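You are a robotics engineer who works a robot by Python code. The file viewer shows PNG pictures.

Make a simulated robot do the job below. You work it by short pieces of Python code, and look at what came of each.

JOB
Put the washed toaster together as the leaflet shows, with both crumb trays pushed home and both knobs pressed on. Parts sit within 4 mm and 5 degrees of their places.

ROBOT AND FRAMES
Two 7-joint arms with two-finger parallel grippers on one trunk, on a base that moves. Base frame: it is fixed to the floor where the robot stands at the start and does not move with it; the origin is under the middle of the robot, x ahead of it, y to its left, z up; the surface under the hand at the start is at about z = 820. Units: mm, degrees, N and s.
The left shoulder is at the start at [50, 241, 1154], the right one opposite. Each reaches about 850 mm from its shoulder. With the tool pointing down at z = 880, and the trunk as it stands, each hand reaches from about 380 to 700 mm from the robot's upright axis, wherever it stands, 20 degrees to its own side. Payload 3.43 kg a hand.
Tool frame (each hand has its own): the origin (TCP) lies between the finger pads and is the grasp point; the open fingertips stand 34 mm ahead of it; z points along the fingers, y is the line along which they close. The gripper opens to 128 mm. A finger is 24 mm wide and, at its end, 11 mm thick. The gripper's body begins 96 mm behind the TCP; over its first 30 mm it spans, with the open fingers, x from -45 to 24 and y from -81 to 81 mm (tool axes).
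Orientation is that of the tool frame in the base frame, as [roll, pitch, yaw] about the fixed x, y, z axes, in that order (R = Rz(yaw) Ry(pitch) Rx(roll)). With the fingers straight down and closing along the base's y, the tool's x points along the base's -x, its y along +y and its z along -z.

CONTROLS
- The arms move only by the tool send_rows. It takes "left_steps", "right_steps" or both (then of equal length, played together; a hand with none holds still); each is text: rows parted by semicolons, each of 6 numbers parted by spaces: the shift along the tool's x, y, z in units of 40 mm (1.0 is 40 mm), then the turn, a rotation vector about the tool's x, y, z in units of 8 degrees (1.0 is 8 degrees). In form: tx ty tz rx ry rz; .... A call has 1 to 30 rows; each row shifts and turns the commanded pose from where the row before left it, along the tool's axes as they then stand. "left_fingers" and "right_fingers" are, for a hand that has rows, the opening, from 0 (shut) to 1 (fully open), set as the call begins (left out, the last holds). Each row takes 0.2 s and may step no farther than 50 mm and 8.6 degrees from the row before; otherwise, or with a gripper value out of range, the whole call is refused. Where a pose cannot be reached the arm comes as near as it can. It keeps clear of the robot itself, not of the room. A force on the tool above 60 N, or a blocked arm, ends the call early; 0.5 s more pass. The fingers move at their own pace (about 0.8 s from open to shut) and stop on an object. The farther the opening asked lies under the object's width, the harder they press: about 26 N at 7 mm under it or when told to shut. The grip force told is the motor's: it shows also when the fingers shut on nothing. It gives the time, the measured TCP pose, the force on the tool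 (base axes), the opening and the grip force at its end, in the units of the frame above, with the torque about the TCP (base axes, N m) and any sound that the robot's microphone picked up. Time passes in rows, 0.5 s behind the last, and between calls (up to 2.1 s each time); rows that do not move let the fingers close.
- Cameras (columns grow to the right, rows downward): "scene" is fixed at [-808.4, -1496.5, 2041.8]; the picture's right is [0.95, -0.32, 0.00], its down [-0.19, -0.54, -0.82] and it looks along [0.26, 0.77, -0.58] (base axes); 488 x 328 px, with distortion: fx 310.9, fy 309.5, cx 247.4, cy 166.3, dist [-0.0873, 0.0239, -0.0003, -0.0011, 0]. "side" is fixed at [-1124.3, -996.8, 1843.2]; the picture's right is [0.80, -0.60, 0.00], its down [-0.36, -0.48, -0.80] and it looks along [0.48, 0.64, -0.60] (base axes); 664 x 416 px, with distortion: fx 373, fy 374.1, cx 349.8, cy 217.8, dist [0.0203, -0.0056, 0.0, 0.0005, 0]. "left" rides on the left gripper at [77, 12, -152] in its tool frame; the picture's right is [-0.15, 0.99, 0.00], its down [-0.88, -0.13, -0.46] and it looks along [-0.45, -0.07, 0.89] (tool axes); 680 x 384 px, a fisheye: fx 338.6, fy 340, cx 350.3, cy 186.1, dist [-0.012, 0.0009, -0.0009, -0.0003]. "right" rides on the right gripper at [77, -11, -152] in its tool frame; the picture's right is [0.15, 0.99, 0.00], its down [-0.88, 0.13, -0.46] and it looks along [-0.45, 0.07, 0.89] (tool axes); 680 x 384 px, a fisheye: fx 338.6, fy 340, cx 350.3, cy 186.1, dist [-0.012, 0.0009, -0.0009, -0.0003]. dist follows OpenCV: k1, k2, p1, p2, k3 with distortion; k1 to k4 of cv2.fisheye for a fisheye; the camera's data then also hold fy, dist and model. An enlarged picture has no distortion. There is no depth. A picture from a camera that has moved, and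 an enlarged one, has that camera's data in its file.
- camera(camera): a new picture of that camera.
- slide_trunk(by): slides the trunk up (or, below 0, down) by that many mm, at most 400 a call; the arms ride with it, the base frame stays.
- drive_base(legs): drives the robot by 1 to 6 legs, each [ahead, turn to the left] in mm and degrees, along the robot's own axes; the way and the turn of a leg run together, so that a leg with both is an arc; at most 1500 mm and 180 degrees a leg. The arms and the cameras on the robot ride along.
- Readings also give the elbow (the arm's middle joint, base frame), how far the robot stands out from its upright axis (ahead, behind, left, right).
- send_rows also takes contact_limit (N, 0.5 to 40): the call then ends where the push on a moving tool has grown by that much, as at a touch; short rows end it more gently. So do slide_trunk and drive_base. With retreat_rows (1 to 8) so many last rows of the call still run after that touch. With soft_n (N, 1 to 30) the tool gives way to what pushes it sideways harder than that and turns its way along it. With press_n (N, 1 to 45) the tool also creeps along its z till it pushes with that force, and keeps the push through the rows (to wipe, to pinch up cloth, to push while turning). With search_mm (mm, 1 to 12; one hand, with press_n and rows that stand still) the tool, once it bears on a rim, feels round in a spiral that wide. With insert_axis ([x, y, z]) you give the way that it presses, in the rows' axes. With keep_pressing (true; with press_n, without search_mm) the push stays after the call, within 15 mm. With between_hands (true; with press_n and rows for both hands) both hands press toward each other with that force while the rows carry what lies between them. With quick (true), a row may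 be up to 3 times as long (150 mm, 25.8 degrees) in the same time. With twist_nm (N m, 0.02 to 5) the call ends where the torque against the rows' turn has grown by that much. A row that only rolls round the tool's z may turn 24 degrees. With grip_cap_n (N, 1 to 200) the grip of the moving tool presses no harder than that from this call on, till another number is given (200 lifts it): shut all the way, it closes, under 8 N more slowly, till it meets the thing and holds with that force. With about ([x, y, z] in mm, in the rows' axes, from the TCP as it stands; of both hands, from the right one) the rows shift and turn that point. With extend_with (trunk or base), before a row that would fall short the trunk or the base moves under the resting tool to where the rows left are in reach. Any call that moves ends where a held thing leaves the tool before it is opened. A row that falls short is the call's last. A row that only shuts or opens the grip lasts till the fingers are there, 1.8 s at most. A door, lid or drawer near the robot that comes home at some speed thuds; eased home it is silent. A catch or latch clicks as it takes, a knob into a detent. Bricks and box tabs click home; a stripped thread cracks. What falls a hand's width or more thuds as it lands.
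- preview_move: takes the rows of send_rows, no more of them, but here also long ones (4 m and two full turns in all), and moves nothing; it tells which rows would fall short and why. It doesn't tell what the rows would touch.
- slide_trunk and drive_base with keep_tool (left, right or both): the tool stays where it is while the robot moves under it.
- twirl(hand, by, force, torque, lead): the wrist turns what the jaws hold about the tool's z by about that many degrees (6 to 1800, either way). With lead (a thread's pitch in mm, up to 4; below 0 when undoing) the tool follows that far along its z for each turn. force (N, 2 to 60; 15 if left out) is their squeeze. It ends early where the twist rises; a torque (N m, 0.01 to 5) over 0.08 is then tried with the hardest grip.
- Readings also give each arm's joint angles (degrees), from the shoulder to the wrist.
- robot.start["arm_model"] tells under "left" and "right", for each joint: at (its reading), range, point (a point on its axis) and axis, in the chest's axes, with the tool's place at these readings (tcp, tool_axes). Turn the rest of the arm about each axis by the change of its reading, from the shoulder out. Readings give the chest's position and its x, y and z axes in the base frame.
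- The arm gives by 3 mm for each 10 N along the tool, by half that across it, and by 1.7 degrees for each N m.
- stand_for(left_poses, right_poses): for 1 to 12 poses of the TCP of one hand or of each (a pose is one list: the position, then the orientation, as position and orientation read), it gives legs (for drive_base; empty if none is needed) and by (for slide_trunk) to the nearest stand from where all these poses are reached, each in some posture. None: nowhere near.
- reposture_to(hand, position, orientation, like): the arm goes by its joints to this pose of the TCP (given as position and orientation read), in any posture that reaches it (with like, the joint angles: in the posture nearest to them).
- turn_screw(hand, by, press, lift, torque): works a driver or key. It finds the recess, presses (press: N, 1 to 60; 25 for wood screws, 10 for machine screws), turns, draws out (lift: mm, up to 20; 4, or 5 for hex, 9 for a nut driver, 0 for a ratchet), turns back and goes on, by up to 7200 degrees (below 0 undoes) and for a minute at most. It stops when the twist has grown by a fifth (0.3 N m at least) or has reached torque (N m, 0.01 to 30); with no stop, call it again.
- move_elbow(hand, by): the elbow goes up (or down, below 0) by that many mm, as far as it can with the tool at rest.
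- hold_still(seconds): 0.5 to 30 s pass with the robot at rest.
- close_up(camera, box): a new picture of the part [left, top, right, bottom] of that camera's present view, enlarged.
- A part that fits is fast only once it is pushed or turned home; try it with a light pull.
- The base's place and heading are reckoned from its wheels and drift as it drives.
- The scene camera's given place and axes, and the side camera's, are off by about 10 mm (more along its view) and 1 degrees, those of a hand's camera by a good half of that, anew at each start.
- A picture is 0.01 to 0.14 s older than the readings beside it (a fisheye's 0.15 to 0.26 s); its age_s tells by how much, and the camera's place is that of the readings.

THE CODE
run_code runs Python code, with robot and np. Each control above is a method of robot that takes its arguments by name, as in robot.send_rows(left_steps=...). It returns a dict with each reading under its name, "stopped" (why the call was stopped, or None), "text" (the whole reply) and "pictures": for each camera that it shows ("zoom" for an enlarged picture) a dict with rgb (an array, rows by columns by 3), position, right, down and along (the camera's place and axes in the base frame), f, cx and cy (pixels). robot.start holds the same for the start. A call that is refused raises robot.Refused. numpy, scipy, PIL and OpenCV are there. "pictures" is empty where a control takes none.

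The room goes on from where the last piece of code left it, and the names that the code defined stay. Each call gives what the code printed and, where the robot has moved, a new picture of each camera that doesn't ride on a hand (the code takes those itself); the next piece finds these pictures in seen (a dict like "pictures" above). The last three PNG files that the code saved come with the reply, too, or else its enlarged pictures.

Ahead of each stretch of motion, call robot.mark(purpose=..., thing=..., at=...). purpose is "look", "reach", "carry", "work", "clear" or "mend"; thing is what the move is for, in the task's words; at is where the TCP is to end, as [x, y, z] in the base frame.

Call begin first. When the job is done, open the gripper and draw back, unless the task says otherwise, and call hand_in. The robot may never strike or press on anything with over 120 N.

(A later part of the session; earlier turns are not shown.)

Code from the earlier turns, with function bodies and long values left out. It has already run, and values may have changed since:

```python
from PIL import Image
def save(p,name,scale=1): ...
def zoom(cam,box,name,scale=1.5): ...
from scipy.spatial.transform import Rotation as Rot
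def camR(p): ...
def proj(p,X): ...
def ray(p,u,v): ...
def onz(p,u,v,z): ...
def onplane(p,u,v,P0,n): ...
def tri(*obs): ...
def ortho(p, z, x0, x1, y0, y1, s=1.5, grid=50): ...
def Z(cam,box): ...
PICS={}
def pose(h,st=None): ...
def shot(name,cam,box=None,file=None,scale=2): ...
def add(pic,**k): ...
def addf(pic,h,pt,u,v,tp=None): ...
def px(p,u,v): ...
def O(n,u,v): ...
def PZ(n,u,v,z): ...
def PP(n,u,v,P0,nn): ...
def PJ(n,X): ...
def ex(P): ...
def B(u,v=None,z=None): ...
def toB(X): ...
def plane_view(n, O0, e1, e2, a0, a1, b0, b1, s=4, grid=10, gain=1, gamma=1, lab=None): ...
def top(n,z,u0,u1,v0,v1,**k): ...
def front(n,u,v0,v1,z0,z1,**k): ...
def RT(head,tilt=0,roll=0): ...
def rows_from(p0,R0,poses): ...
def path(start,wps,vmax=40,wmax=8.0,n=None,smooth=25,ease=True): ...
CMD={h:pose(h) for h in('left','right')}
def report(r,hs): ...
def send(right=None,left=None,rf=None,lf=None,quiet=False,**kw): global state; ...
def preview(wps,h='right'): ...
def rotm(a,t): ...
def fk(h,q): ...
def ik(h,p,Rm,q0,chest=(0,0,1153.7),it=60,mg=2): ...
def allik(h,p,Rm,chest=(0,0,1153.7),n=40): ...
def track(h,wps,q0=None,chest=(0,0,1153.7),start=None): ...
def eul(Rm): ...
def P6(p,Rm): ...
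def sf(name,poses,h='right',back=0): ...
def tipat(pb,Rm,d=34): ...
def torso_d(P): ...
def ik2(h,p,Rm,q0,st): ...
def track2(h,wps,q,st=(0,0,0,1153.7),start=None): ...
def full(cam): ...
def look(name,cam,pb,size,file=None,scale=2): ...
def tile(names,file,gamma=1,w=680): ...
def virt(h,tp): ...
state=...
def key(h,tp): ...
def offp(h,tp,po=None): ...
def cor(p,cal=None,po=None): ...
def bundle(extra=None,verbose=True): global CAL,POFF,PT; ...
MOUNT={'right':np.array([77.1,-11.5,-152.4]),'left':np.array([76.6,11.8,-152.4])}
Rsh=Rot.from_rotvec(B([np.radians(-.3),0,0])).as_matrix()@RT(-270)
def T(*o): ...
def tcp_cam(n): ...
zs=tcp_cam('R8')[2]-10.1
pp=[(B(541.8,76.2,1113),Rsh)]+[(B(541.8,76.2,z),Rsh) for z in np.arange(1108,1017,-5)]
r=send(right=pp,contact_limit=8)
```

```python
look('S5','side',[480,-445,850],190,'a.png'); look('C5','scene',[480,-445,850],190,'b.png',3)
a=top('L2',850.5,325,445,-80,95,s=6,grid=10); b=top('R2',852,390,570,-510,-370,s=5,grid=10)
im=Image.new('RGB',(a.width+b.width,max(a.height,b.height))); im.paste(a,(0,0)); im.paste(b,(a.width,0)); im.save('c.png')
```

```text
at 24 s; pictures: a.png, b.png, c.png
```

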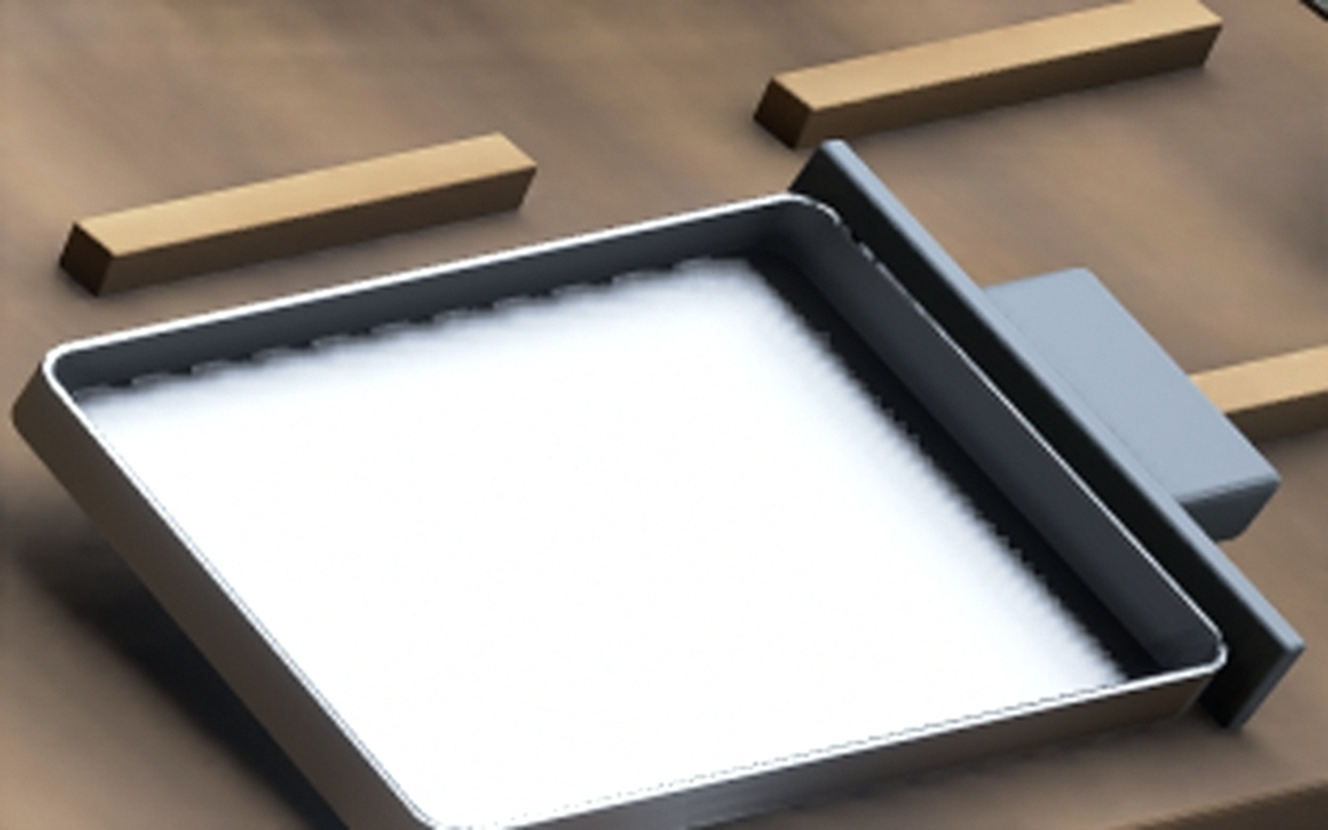

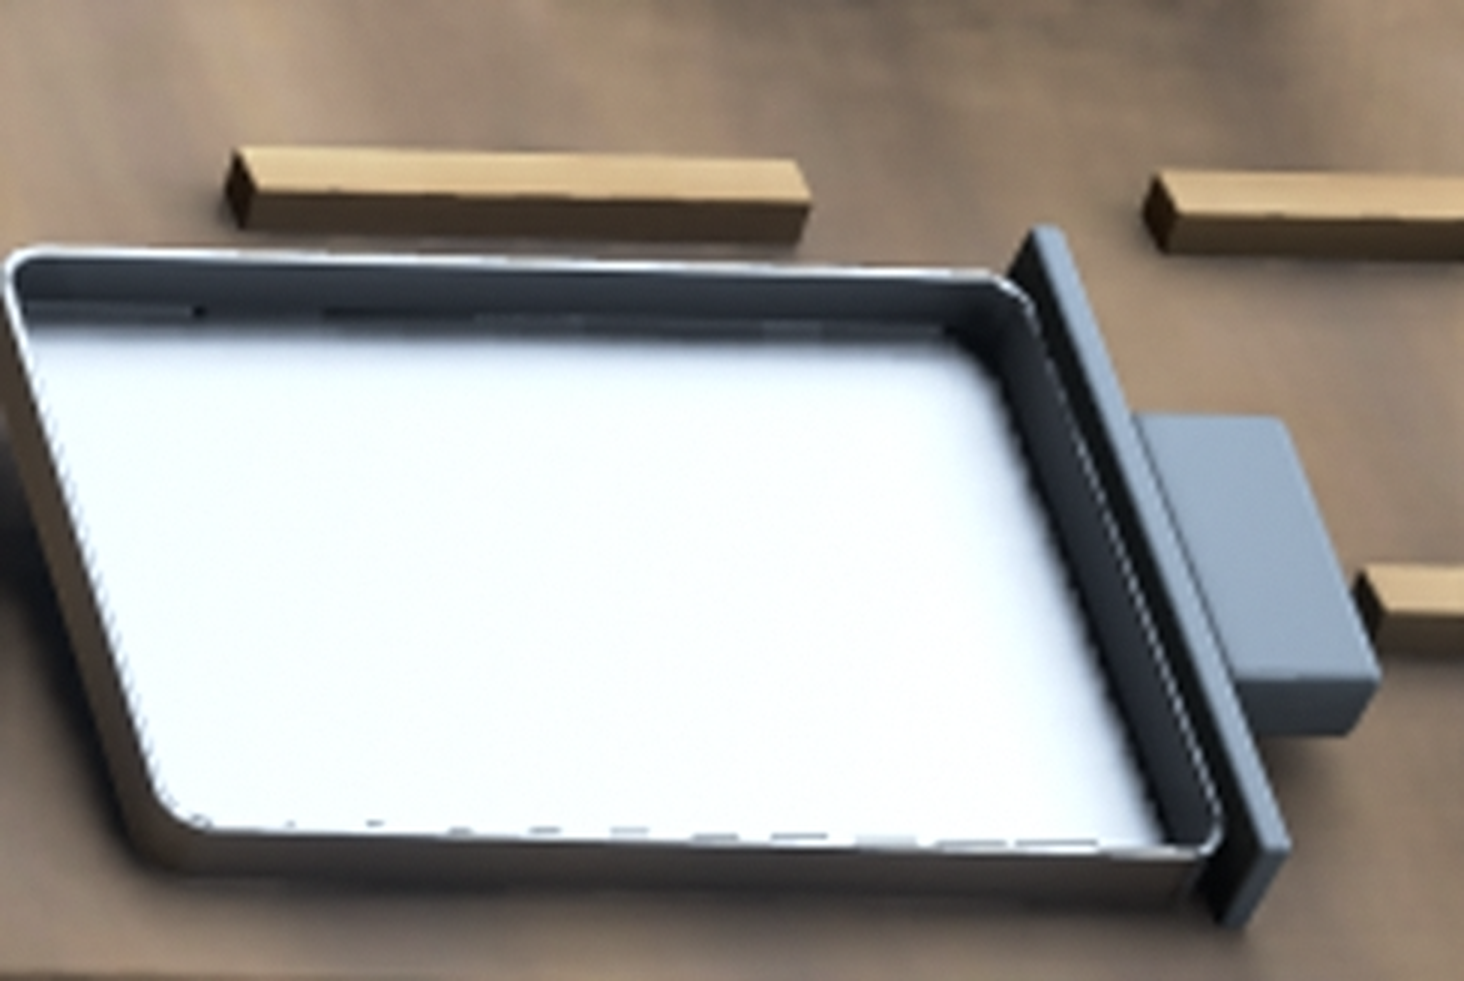

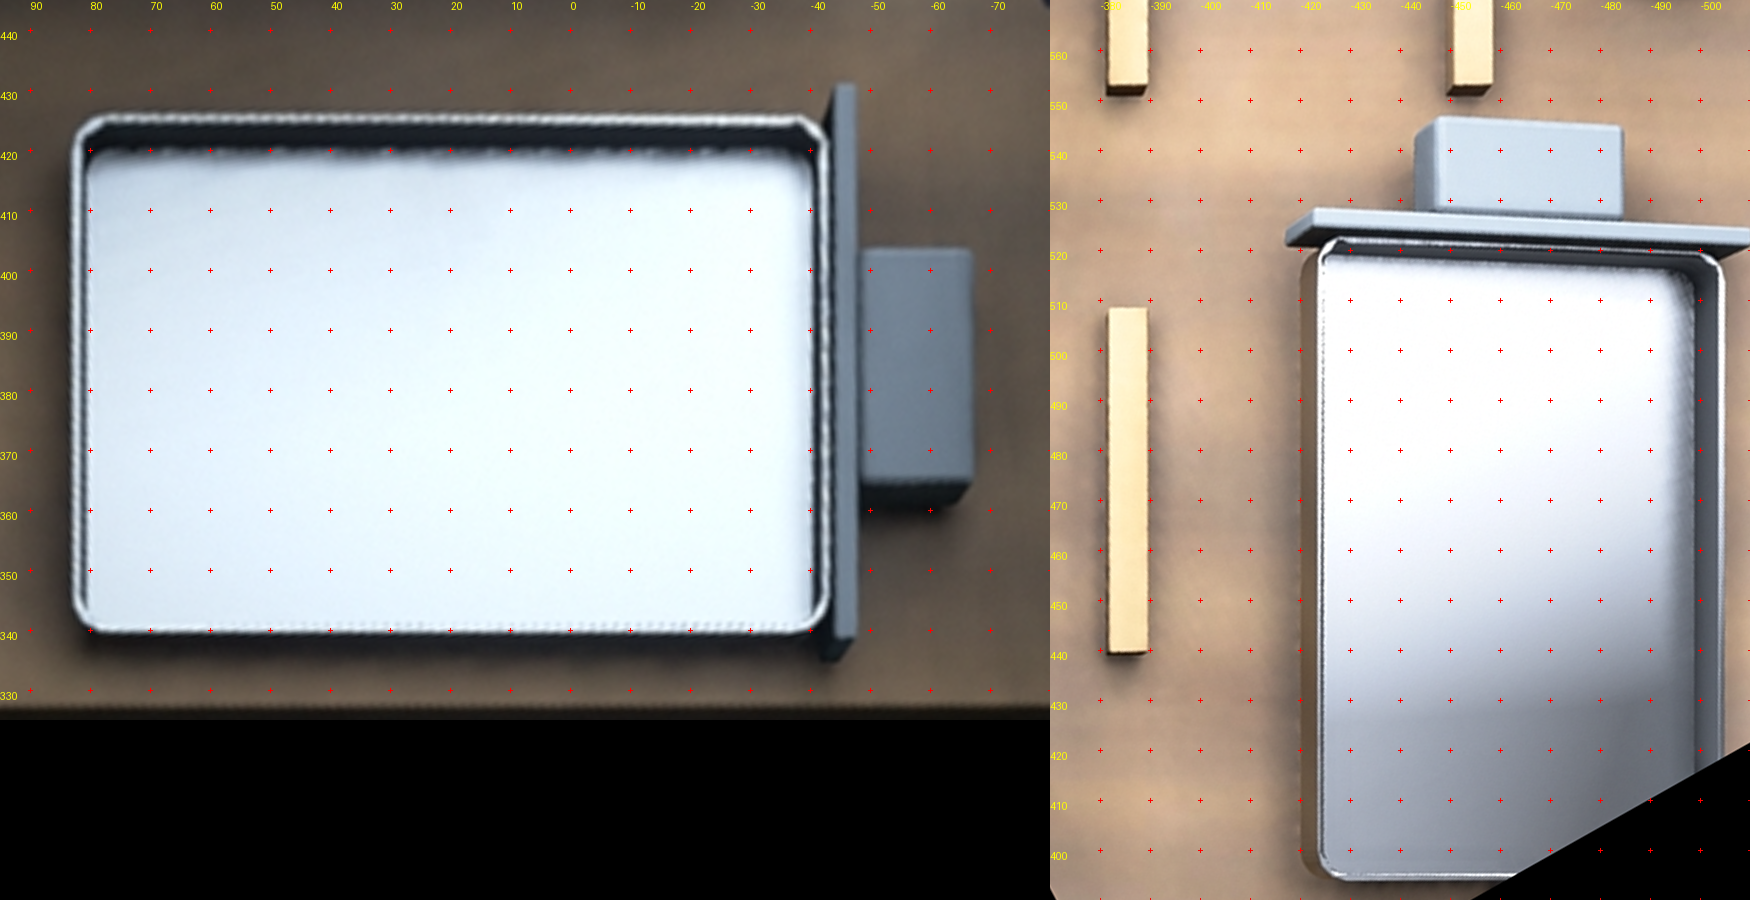

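```python
t2=dict(
fpL=T(('R2',832,783),('S5',843,141),('C5',1057,226)),
fpR=T(('R2',429,540),('S5',1305,647),('C5',1291,851),('L1',251,826)),
hL=T(('R2',688,801),('S5',1087,268),('C5',1283,418)),
hR=T(('R2',522,703),('S5',1282,482),('C5',1382,679),('L1',329,885)),
rNL=T(('R2',1092,118),('S5',36,354),('C5',0,250)),
rFL=T(('R2',836,752),('S5',818,191),('C5',1017,276)),
rFR=T(('R2',468,532),('S5',1235,660),('C5',1230,857)),
rNR=T(('L1',166,509),('S5',437,838),('C5',170,830)))
for k in t2: print(k,t2[k])
P=np.array([t2[k][0] for k in['rNL','rFL','rFR','rNR']]); c=P.mean(0); n=np.linalg.svd(P-c)[2][2]; n*=np.sign(n[2]); print('normal',np.round(n,3).tolist(),(P-c)@n,{k:round((t2[k][0]-c)@n,1) for k in t2})
bb=(t2['fpL'][0]-t2['fpR'][0]); bb/=np.linalg.norm(bb)
for nm,pic,uv,P0 in [('fp bottom','S5',(1240,724),'fpR'),('fp bottom','C5',(1243,924),'fpR'),('h bottom','C5',(1346,736),'hR'),('pan bottom','C5',(700,893),'rFR'),('pan bottom','S5',(900,777),'rFR')]:
    X=toB(PP(pic,*uv,B(t2[P0][0]),B(bb))); print(nm,(X-c)@n)
a=front('L3',467.2,-60,205,830,895,gamma=.4,s=6); b=front('S4',467.2,-60,205,830,895,gamma=.45,s=6); d=front('L4',467.2,-60,205,830,895,gamma=.4,s=6)
im=Image.new('RGB',(a.width,a.height*3)); [im.paste(x,(0,a.height*i)) for i,x in enumerate([a,b,d])]; im.save('a.png')
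```

```text
fpL (array([ 523.7, -419.4,  869.7]), [0.6, 0.4, 0.2])
fpR (array([ 523.5, -509.7,  854.2]), [0.6, 0.2, 0.5, 0.8])
hL (array([ 543.5, -445.1,  862.9]), [0.7, 0.4, 0.4])
hR (array([ 543.4, -483.1,  856.7]), [0.7, 0.2, 0.3, 0.6])
rNL (array([ 394.8, -422.5,  863.9]), [0.3, 0.3, 0.5])
rFL (array([ 519.4, -422.2,  863.9]), [0.8, 0.7, 0.3])
rFR (array([ 520. , -504.8,  848.4]), [0.1, 0.6, 0.5])
rNR (array([ 395.2, -505.3,  848.4]), [0.3, 0.7, 0.8])
normal [0.0, -0.184, 0.983] [-0.  0. -0.  0.] {'fpL': np.float64(5.2), 'fpR': np.float64(6.6), 'hL': np.float64(3.2), 'hR': np.float64(4.2), 'rNL': np.float64(-0.0), 'rFL': np.float64(0.0), 'rFR': np.float64(-0.0), 'rNR': np.float64(0.0)}
fp bottom -8.578078678491075
fp bottom -9.040756055879466
h bottom -7.948582659403801
pan bottom -11.774499545853155
pan bottom -9.807733243225998
at 24 s; pictures: a.png
```

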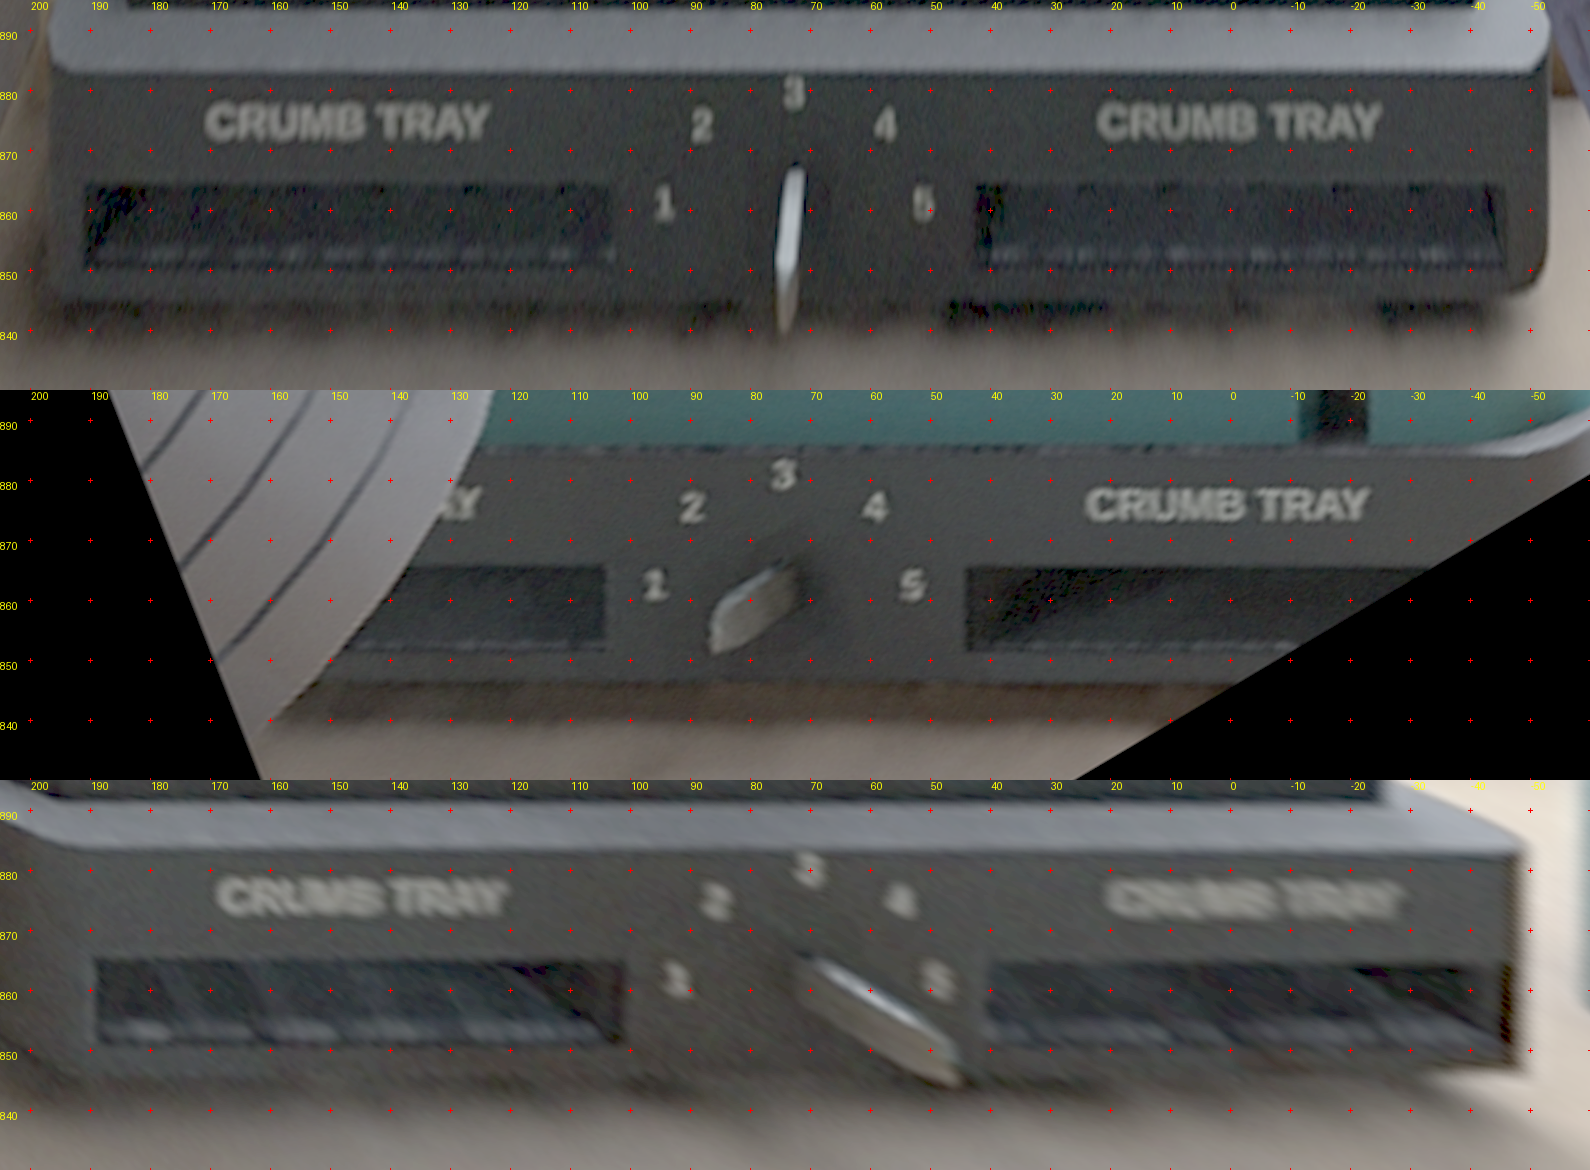

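```python
def RA(axis,deg): return Rot.from_rotvec(np.radians(deg)*B(axis)).as_matrix()
TH=20
Rg2=RA([1,0,0],10.6)@RT(180,TH)
H2=np.array([523.6,-463.0,853.9])   # faceplate outer face, handle mid height
n2=np.array([0,-.184,.983])
tip2=H2+np.array([13.2,0,0])-2.5*n2
G2=tipat(tip2,Rg2); PRE2=(G2[0]-Rg2[:,2]*55,Rg2)
q=state['right_joint angles']
w1=[CMD['right'],(B(541,72,1085),RT(90)),(B(540,-200,1075),RT(130,8)),PRE2,G2,(G2[0]+B(-15,10,90),Rg2)]
q=track2('right',w1,q); qq=q.copy()
for back in (-110,-160):
    print('back',back); s0=(w1[-1][0]+[back,0,0],w1[-1][1])
    w2=[s0,tipat([400,-300,940],RT(240,20)),tipat([330,-80,930],RT(310,20)),tipat([305,110,900],RT(360,20)),tipat([315,146.6,858],RT(0,20)),tipat([452,146.6,858],RT(0,20)),tipat([400,120,930],RT(0,25)),tipat([385,-90,900],RT(90,35,180)),tipat([385,-60,845],RT(90,35,180)),tipat([370,-60,880],RT(90,35,180)),tipat([315,0,858],RT(0,35,180)),tipat([452,0,858],RT(0,35,180))]
    track2('right',w2,qq,st=(back,0,0,1153.7))
```

```text
[ 541.   75. 1025.] [ 126.   14. -130.   74.  -47.   76.  152.] err 0 torso 144 margin 17 elbowB [ 390. -177. 1322.]
[ 541.   72. 1085.] [ 130.   14. -128.   69.  -45.   84.  150.] err 0 torso 140 margin 19 elbowB [ 378. -180. 1340.]
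[ 540. -200. 1075.] [ 140.   61. -129.   91.  -60.   95.   94.] err 0 torso 163 margin 18 elbowB [ 331. -415. 1271.]
[ 567. -478.  934.] [ 103.   62. -130.   27.  -59.  106.  -21.] err 0 torso 243 margin 9 elbowB [ 371. -404. 1177.]
[ 548. -468.  883.] [ 102.   69. -129.   42.  -60.   97.  -14.] err 0 torso 252 margin 18 elbowB [ 347. -432. 1168.]
[ 533. -458.  973.] [ 123.   74. -131.   52.  -69.  109.   -5.] err 0 torso 256 margin 6 elbowB [ 317. -454. 1196.]
back -110
[ 430. -497.  973.] [ 123.   74. -131.   52.  -69.  109.   -6.] err 0 torso 258 margin 6 elbowB [ 214. -492. 1196.]
[ 406. -290.  972.] [ 126.   61. -130.  100.  -77.  100.   -7.] err 0 torso 239 margin 7 elbowB [ 251. -444. 1241.]
[323. -71. 962.] [ 119.   30. -116.  120.  -81.   87.  -27.] err 0 torso 182 margin 18 elbowB [ 307. -291. 1283.]
[293. 110. 932.] [ 111.    6. -110.  105.  -92.   77.  -61.] err 0 torso 137 margin 27 elbowB [ 305. -156. 1260.]
[303. 147. 890.] [ 105.   -1. -113.   95.  -95.   74.  -63.] err 0 torso 129 margin 22 elbowB [ 301. -119. 1228.]
[440. 147. 890.] [ 101.    3. -114.   72.  -93.   70.  -88.] err 0 torso 134 margin 24 elbowB [ 314. -136. 1203.]
[386. 120. 961.] [ 112.    7. -112.   93.  -93.   77.  -75.] err 0 torso 140 margin 28 elbowB [ 307. -167. 1263.]
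[ 385. -110.  928.] [ 103.   76. -111.  116.  -69.   52.  -39.] err 0 torso 156 margin 28 elbowB [ 219. -491. 1168.]
[385. -80. 873.] [  96.   69. -114.  113.  -74.   42.  -37.] err 0 torso 250 margin 29 elbowB [ 248. -466. 1159.]
[370. -80. 908.] [ 101.   71. -113.  118.  -75.   46.  -32.] err 0 torso 254 margin 26 elbowB [ 237. -476. 1168.]
[295.  -0. 886.] [  87.   22. -104.  131. -129.  103.  130.] err 0 torso 139 margin 3 elbowB [ 338. -237. 1133.]
[432.   0. 886.] [  90.   32. -105.  112. -130.   86.  107.] err 0 torso 183 margin 18 elbowB [ 335. -290. 1150.]
back -160
[ 383. -514.  973.] [ 123.   74. -131.   52.  -69.  109.   -6.] err 0 torso 258 margin 6 elbowB [ 167. -509. 1196.]
[ 406. -290.  972.] [ 121.   52. -129.   87.  -75.   98.  -13.] err 0 torso 226 margin 8 elbowB [ 231. -423. 1248.]
[323. -71. 962.] [ 118.   28. -117.  109.  -82.   87.  -35.] err 0 torso 178 margin 19 elbowB [ 265. -295. 1276.]
[293. 110. 932.] [ 109.    5. -111.   95.  -91.   76.  -70.] err 0 torso 138 margin 28 elbowB [ 261. -171. 1250.]
[303. 147. 890.] [ 103.   -2. -114.   84.  -94.   73.  -73.] err 0 torso 129 margin 21 elbowB [ 255. -133. 1218.]
[440. 147. 890.] [  97.   -2. -113.   55.  -91.   70. -100.] err 0 torso 130 margin 21 elbowB [ 258. -128. 1182.]
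[386. 120. 961.] [ 109.    5. -112.   81.  -93.   75.  -84.] err 0 torso 136 margin 25 elbowB [ 261. -170. 1249.]
[ 385. -110.  928.] [  99.   68. -107.  104.  -65.   53.  -43.] err 0 torso 152 margin 35 elbowB [ 204. -480. 1170.]
[385. -80. 873.] [  93.   62. -110.  102.  -68.   44.  -43.] err 0 torso 241 margin 37 elbowB [ 227. -454. 1155.]
[370. -80. 908.] [  98.   64. -109.  107.  -69.   47.  -38.] err 0 torso 244 margin 37 elbowB [ 217. -465. 1167.]
[295.  -0. 886.] [  85.   24. -101.  123. -131.   99.  120.] err 0 torso 180 margin 13 elbowB [ 290. -267. 1126.]
[432.   0. 886.] [  87.   30. -100.  101. -130.   83.   98.] err 0 torso 186 margin 22 elbowB [ 290. -295. 1137.]
at 24 s; pictures: none, as the robot has not moved
```

```python
import re
def send(right=None,left=None,rf=None,lf=None,quiet=False,**kw):
    global state
    D={h:v for h,v in(('right',right),('left',left)) if v}; N=len(list(D.values())[0]); nc=int(np.ceil(N/30)); sz=int(np.ceil(N/nc))
    for i in range(0,N,sz):
        a=dict(kw)
        for h,v in D.items():
            a[h+'_steps']='; '.join(rows_from(*CMD[h],v[i:i+sz])); f=rf if h=='right' else lf
            if f is not None: a[h+'_fingers']=float(np.clip(f/128,0,1))
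        r=robot.send_rows(**a); state=r
        for h,v in D.items():
            seq=[CMD[h]]+v[i:i+sz]
            if r['stopped'] and "row's line" in r['stopped']:
                k=int(re.search(r'row (\d+)',r['stopped']).group(1)); d=seq[k][0]-seq[k-1][0]; m=pose(h)[0]-BIAS
                CMD[h]=(seq[k-1][0]+d*((m-seq[k-1][0])@d)/max(d@d,1e-6),seq[k][1])
            elif r['stopped'] or 'press_n' in kw or 'soft_n' in kw: CMD[h]=(pose(h)[0]-BIAS,seq[-1][1])
            else: CMD[h]=seq[-1]
        if r['stopped']: break
    if not quiet: report(r,D)
    return r
BIAS=np.zeros(3)
CMD['right']=(B(541.8,76.2,1025.3),Rsh)
up=(B(541.8,76.2,1078),Rsh)
pp1=[CMD['right']]+path(CMD['right'],[up],n=3)
pp2=path(up,[(B(540,0,1095),RT(100)),(B(545,-230,1075),RT(135,8)),(B(570,-450,1000),Rg2),PRE2],smooth=40); print(len(pp2))
rr=preview(pp1[1:]+pp2)
if 'every row' in rr['text']:
    robot.mark(purpose='clear',thing='toaster shell',at=up[0].tolist())
    r=send(right=pp1,rf=38)
    if not r['stopped']:
        robot.mark(purpose='reach',thing='crumb tray',at=G2[0].tolist())
        r=send(right=pp2,rf=58)
        shot('Rf2','right',file='a.png'); look('R9','right',[520,-463,855],150,'b.png')
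```

```text
18
every row is in reach
t 25.2 stopped: None
right B [ 539.6   76.9 1077.3] err [-2.2  0.7 -0.7] [-0.  -0.1 -0.1] F [ 0.6 -0.1 -0.2] T [-0.05, -0.01, -0.06] gap 37.7 0.0 q [130.2, 12.4, -130.4, 69.6, -43.0, 81.9, 149.5]
right joints allow a turn about the tool's z of [30.0, -330.0]
chest [-1.2, -1.0, 1154.1]
t 29.2 stopped: None
right B [ 567.4 -477.1  931.3] err [ 0.1  0.9 -2.3] [-0.2  0.1  0.2] F [-1.   0.8 -0.4] T [-0.01, -0.01, -0.04] gap 57.9 0.1 q [101.4, 62.2, -125.8, 26.1, -61.5, 106.3, -20.6]
right joints allow a turn about the tool's z of [190.0, -150.0]
chest [-1.4, -1.0, 1153.8]
at 29 s; pictures: scene, side, a.png, b.png
```

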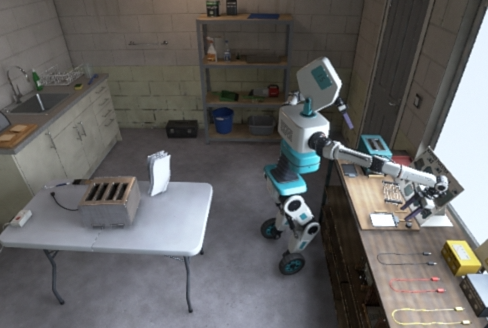

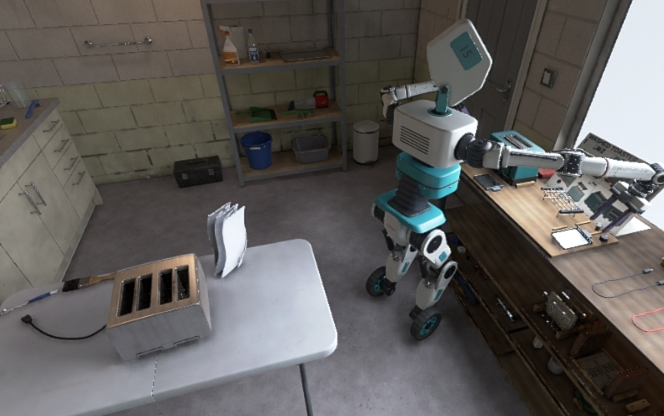

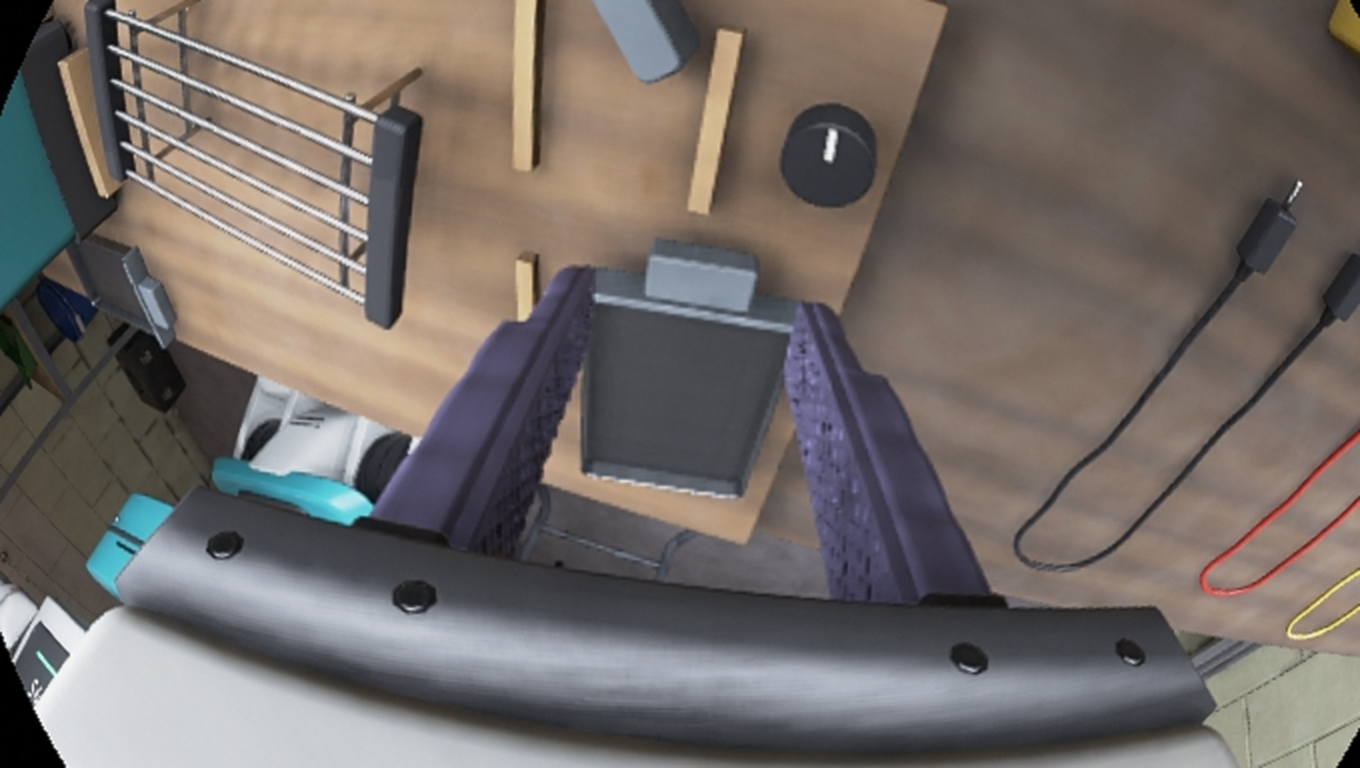

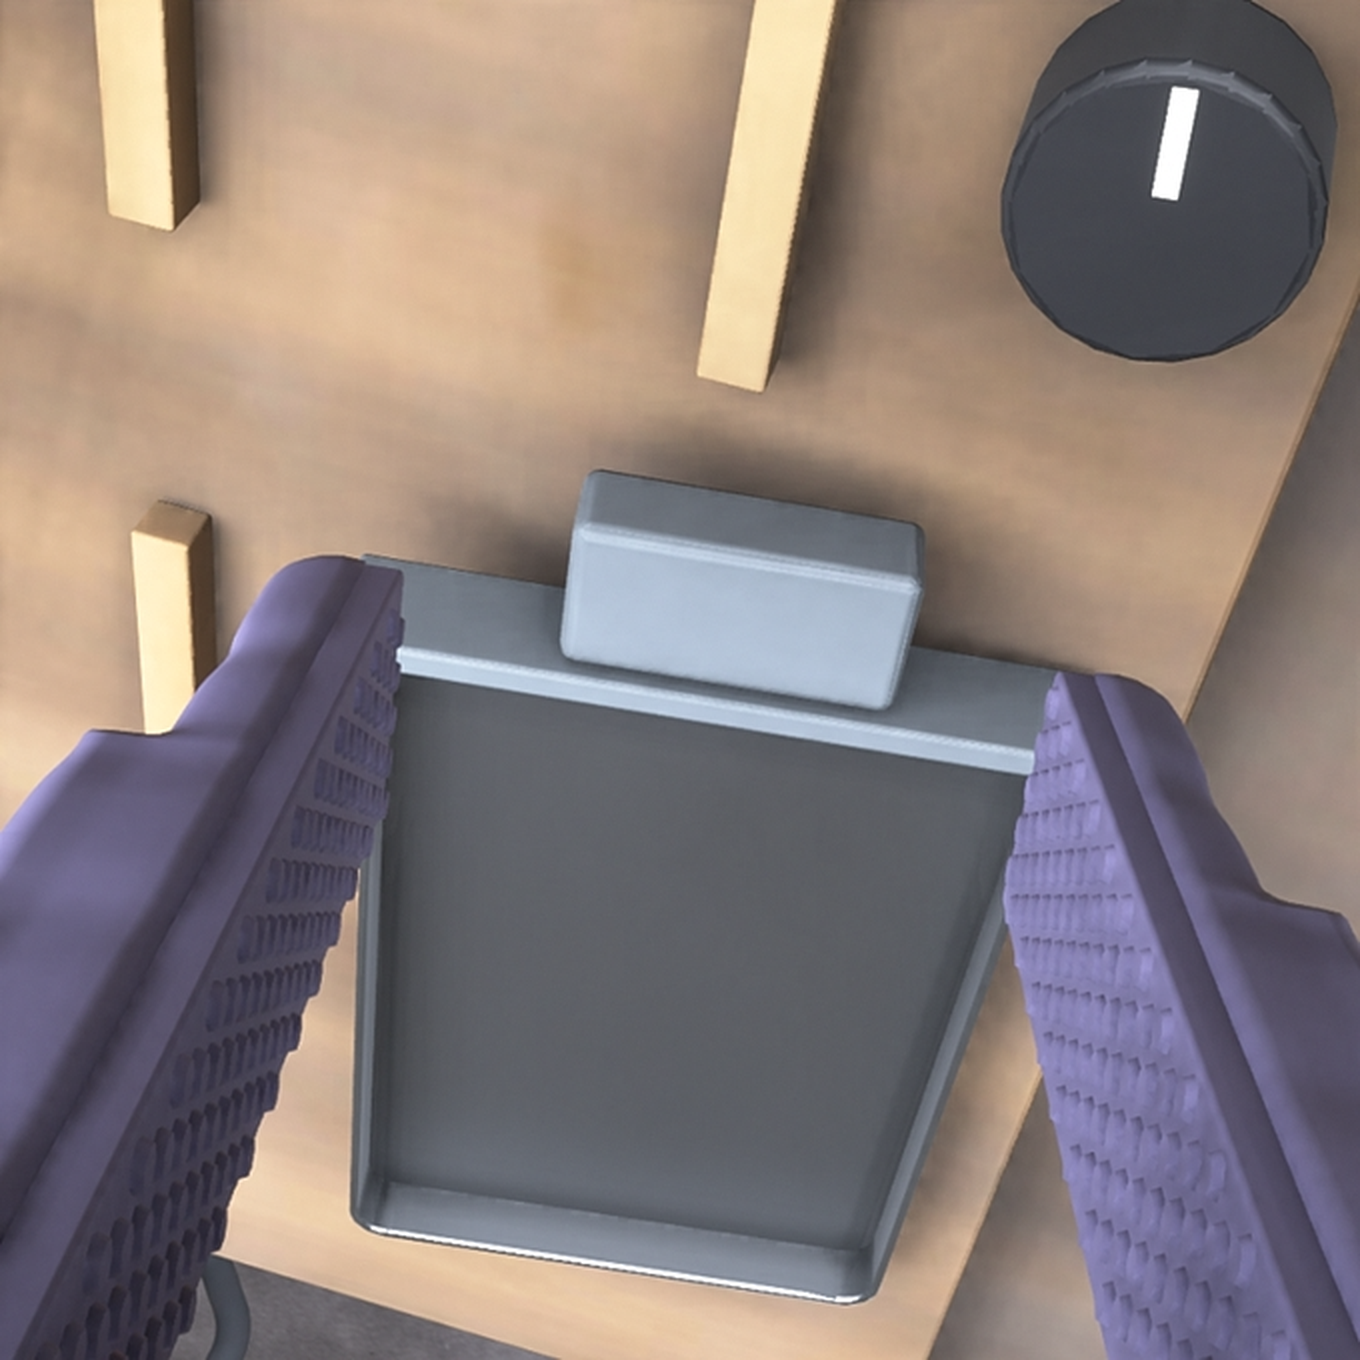

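```python
add('R9',Bnl=(109,213),Bnr=(173,231),Cnl=(698,375),Cnr=(764,392),Afl=(132,533),Afr=(188,545),dO=(1185,89),dI=(1164,199),hL=(572,531),hR=(922,585))
add('R2',Cnr=(626,806),Cnl=(663,823),hL=(688,801),hR=(522,703))
add('S5',hL=(1087,268),hR=(1282,482),Afl=(499,132),Afr=(538,165),Anl=(76,221),Anr=(113,256),Bnl=(774,76),Bnr=(811,111)); add('C5',hL=(1283,418),hR=(1382,679),Anl=(238,147),Anr=(259,190),Afl=(795,160),Afr=(813,203),Bnl=(1158,171),Bnr=(1180,214),Cnl=(1364,568),Cnr=(1386,611))
for pt,u,v in [((12,-29.85,34),402,571),((12,29.85,34),1059,672)]: addf('R9','right',pt,u,v)
bundle(ex)
for n in ['hL','hR','dO','dI','cFR','cFL','g3','bNL','bFR']: print(n,toB(PT[n]))
shot('R10','right',[270,0,480,110],'a.png'); shot('R11','right',[30,0,230,180],'b.png'); look('S6','side',[610,-455,850],140,'c.png')
```

```text
rms 0.6205600074153131
left [-7.29, -3.66, 6.57, -0.65, -0.07, -0.61]
right [3.51, 1.11, 3.82, -0.72, 0.28, 0.89]
scene [-2.51, 2.15, -4.55, -0.23, 0.42, 0.41]
side [-6.26, 8.87, -9.38, 0.26, 0.64, 0.2]
left [ 299.6   50.8 1157.4] off [ 0.  -0.1 -0.5] [-0.08, -0.0, 0.02]
left [ 440.1  386.7 1009.4] off [ 0.   0.4 -0.7] [0.21, -0.0, 0.03]
right [ 412.5 -224.3 1016.4] off [ 0.4 -0.2 -0.1] [0.01, -0.02, -0.06]
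right [ 413.5 -217.6 1051.1] off [-0.3 -0.3 -0.3] [0.02, 0.0, -0.02]
right [ 468.3 -296.2 1181.2] off [ 0.2 -0.6  0.1] [0.06, 0.16, -0.0]
right [ 567.4 -477.1  931.3] off [-0.3  0.9  1.6] [0.23, 0.1, -0.04]
  res ('R3', 'right') [ 2.8 -0.2]
  res ('R3', 'right') [2.2 2.7]
  res ('R6', 'right') [ 1.6 -1.7]
  res ('R9', 'right') [-2.3  0.8]
hL [ 543.8 -446.5  861.2]
hR [ 544.  -484.5  854.1]
dO [ 605.7 -496.   855. ]
dI [ 595.2 -497.1  854.8]
cFR [ 489.   -32.1 1004.7]
cFL [ 489.1  176.6 1004.6]
g3 [466.6  72.6 880. ]
bNL [330.8 219.6 836.2]
bFR [ 649.6 -520.   836.2]
at 29 s; pictures: a.png, b.png, c.png
```

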